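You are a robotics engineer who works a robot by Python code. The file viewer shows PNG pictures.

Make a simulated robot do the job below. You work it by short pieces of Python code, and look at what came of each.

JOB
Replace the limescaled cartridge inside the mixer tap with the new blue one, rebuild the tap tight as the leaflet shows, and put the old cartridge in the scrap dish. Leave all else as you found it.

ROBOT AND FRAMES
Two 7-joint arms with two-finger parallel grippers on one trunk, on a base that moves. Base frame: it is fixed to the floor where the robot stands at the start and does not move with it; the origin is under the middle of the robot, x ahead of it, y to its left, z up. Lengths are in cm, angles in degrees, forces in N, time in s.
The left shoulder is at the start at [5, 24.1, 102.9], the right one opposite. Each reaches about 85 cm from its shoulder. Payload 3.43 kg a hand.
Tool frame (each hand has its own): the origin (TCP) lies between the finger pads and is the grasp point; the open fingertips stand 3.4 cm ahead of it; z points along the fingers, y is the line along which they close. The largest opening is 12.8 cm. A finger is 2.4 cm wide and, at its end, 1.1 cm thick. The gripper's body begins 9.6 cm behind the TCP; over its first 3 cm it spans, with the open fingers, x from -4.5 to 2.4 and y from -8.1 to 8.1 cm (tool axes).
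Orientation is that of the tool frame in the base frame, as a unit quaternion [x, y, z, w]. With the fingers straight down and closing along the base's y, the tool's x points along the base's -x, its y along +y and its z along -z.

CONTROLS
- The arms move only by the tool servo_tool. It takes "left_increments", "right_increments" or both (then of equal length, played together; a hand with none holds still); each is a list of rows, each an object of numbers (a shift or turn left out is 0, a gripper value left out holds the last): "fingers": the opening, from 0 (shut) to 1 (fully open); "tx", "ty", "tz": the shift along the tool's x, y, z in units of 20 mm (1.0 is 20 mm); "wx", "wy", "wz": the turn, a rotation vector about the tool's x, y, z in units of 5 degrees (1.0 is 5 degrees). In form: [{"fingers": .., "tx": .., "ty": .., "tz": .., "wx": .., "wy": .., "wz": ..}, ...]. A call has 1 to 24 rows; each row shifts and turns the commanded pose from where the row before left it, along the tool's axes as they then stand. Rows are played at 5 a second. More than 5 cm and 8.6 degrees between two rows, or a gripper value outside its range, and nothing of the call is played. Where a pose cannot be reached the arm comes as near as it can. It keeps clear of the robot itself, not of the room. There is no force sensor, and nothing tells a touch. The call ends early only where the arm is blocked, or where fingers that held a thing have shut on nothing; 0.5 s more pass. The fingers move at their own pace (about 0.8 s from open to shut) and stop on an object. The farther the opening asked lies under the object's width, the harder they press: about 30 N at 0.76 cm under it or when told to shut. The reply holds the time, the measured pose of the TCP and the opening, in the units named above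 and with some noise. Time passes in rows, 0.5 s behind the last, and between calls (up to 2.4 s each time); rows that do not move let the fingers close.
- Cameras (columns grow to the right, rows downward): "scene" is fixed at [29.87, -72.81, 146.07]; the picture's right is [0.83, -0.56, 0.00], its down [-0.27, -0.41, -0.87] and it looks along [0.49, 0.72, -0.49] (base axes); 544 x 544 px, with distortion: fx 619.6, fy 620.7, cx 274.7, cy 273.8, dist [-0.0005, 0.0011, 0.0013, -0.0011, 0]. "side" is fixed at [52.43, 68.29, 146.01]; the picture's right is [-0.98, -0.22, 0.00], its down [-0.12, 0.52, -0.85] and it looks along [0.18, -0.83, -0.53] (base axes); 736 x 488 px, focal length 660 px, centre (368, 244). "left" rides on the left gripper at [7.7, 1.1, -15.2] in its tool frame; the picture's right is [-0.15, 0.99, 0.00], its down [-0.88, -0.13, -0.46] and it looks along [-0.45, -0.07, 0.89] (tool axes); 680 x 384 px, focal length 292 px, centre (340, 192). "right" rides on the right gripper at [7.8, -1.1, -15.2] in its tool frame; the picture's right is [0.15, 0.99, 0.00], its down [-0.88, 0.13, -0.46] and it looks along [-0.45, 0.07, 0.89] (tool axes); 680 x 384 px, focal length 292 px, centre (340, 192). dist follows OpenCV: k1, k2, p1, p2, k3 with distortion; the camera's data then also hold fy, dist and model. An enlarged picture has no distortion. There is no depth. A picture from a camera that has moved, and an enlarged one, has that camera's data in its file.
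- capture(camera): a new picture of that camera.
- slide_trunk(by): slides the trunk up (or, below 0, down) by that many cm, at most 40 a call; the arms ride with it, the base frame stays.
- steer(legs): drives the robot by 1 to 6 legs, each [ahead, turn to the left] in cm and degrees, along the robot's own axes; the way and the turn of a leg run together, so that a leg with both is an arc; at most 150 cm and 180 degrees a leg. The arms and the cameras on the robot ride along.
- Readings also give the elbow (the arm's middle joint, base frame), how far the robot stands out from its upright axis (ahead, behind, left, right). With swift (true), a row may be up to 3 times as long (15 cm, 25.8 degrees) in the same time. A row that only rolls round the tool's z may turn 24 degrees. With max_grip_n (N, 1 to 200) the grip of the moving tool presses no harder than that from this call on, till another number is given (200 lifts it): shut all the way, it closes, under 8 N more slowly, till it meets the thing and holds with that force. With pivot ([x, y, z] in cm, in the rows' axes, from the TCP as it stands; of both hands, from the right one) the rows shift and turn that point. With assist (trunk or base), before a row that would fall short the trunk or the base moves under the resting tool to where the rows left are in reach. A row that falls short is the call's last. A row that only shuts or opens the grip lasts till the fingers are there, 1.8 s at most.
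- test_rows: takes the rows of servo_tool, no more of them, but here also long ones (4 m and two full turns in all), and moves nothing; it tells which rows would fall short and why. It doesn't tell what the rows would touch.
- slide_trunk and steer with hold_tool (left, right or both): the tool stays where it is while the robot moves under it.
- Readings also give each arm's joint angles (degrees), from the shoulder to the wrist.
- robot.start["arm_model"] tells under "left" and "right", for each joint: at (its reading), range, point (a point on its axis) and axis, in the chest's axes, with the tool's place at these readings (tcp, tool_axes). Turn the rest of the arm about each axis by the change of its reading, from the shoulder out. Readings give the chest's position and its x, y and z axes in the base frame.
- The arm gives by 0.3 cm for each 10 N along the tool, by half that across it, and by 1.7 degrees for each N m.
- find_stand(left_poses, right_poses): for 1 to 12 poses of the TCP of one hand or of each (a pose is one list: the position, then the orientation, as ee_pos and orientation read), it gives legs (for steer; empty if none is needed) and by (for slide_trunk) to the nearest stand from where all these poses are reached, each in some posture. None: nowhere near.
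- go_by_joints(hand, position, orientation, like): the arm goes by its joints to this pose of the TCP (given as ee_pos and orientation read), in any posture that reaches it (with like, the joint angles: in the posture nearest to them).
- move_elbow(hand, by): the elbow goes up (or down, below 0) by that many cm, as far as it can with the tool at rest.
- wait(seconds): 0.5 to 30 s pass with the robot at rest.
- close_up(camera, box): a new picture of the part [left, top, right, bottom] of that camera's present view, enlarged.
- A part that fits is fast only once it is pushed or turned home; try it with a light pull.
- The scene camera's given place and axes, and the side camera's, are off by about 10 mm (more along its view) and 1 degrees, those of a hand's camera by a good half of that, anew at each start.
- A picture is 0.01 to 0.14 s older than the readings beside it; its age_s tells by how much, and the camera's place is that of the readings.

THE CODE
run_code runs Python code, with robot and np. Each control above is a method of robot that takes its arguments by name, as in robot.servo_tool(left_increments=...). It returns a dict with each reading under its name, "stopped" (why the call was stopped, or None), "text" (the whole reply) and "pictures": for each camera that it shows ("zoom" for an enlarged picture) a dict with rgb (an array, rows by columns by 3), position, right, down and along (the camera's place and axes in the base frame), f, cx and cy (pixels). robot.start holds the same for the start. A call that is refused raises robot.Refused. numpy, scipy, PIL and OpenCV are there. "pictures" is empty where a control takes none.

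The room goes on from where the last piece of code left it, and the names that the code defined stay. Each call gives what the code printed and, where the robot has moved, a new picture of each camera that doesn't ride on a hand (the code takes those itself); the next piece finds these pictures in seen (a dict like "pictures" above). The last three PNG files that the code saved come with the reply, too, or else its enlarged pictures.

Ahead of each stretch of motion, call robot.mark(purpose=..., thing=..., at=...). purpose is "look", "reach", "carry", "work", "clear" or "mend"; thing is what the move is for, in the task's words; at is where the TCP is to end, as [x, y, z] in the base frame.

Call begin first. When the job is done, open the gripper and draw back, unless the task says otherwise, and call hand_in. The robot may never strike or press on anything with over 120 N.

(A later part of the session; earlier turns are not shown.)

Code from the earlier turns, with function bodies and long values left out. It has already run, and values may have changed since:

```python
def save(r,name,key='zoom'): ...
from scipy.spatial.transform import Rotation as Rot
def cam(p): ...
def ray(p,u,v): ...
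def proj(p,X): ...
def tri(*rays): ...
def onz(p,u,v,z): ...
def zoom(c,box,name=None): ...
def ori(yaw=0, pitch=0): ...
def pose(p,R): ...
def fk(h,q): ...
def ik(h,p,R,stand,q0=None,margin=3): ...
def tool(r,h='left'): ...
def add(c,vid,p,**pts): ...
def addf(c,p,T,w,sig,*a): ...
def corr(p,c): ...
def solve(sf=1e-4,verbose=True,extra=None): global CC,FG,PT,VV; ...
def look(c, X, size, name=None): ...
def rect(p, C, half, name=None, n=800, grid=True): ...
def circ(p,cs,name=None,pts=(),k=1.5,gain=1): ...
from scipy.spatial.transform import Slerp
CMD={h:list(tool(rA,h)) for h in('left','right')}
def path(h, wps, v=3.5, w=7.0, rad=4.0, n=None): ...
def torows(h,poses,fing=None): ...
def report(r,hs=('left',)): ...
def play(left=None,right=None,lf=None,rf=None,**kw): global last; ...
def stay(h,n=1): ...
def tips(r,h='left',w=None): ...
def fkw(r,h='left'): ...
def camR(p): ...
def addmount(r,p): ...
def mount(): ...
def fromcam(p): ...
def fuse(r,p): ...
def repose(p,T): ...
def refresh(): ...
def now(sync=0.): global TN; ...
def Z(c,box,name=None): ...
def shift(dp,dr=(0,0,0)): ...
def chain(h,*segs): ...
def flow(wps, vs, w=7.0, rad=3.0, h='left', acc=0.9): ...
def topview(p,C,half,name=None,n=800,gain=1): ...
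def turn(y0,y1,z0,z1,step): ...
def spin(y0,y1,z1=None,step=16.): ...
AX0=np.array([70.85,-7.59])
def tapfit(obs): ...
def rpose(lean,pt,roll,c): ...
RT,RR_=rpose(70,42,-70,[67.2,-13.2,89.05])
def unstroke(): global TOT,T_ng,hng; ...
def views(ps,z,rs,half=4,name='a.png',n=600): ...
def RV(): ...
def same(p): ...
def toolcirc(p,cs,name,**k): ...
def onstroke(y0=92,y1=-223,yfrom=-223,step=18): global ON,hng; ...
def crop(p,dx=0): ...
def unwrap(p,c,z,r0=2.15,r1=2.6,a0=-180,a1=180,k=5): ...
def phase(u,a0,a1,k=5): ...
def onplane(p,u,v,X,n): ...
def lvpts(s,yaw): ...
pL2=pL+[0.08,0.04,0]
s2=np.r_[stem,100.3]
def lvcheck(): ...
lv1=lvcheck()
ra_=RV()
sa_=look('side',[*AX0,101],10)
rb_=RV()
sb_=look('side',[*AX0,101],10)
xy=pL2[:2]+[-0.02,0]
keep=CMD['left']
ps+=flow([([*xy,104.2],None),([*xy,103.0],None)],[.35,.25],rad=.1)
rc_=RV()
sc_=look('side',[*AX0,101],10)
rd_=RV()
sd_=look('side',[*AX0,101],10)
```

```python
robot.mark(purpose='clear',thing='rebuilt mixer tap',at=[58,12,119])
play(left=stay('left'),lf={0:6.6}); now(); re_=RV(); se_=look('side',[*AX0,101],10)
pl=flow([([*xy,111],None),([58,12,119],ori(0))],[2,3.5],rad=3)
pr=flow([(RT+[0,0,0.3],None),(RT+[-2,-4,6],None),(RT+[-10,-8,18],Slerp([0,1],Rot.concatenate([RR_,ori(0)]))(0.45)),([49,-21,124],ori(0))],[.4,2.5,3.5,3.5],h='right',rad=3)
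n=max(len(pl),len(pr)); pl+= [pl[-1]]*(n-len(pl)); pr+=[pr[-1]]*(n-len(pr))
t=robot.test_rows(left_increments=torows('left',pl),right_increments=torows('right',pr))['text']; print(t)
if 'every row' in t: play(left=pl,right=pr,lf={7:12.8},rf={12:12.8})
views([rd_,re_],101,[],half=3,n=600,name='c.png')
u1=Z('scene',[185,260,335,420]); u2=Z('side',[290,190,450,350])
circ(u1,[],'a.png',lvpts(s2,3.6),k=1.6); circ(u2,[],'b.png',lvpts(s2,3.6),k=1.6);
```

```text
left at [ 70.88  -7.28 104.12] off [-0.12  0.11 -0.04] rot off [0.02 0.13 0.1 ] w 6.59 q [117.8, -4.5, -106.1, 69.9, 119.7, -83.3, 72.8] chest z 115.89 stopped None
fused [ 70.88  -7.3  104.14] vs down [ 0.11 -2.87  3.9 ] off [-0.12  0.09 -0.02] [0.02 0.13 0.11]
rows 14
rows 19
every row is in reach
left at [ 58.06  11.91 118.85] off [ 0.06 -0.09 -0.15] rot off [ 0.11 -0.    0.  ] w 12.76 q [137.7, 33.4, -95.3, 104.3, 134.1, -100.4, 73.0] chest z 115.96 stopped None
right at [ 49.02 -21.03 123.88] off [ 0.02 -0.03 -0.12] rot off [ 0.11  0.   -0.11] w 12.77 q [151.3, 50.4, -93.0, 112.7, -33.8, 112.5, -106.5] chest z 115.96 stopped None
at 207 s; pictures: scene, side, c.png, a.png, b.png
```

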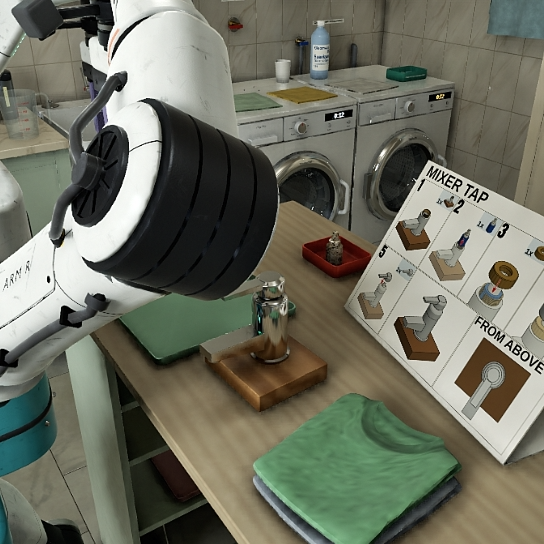

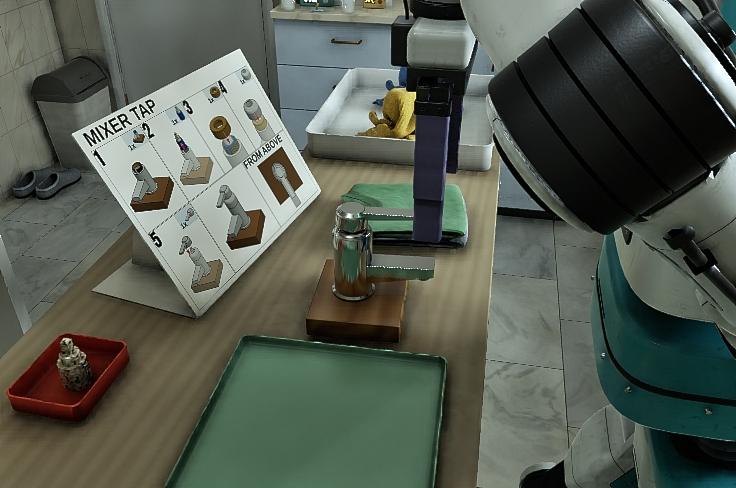

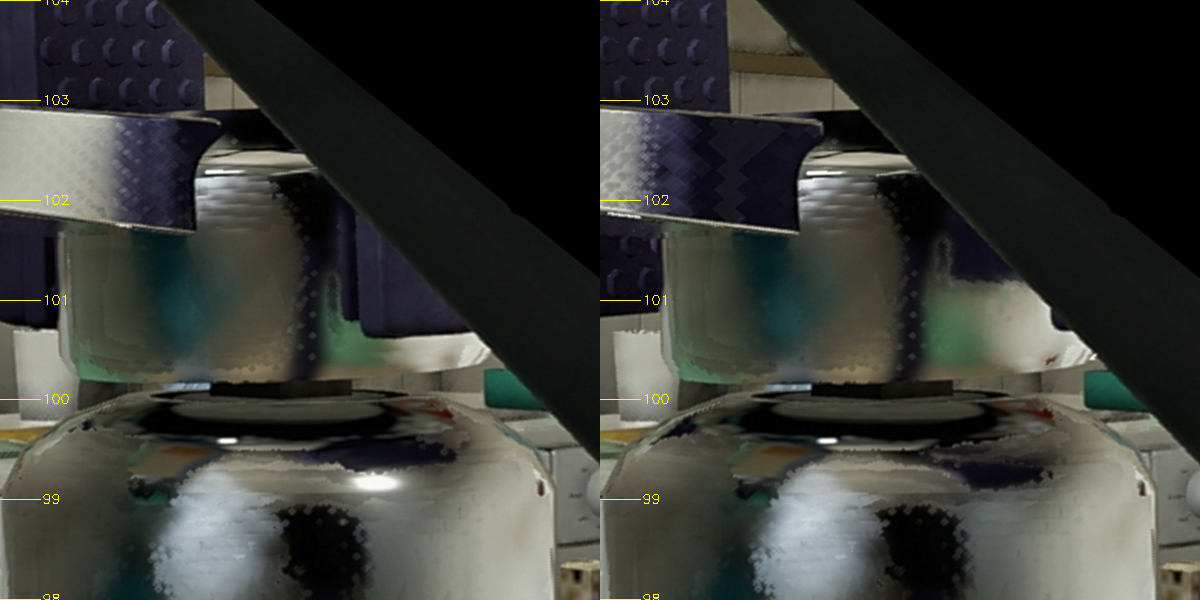

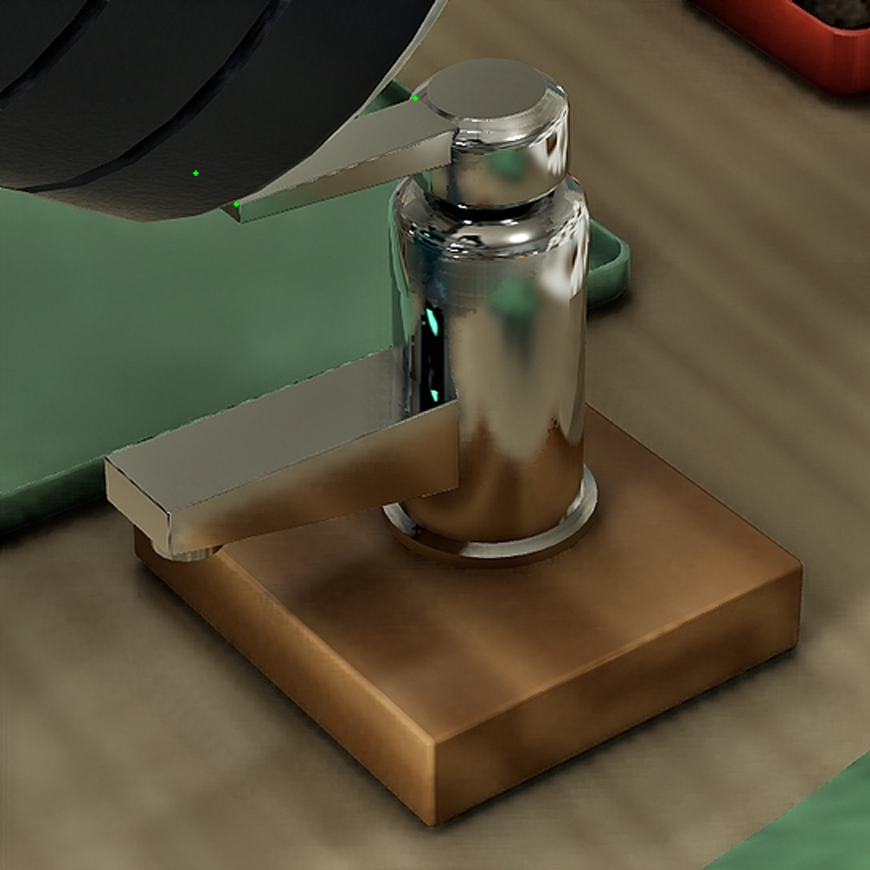

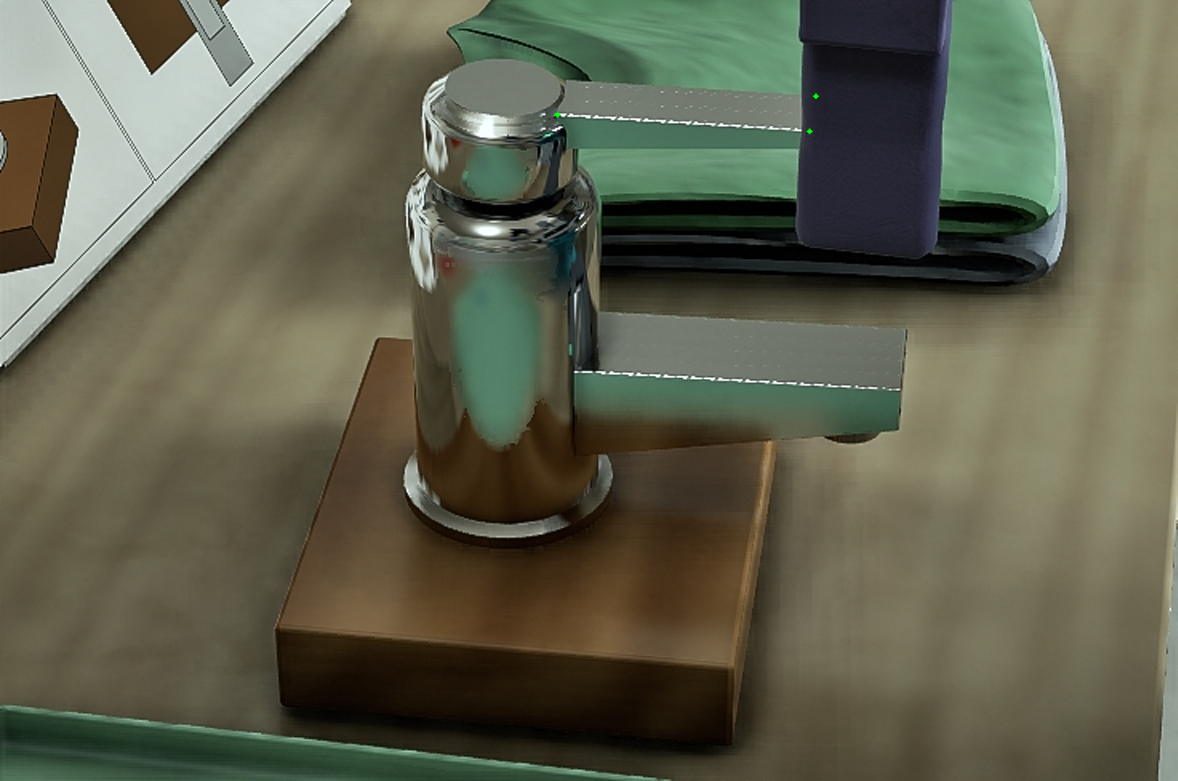

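Request:
hand_in()

```text
Handed in.
```

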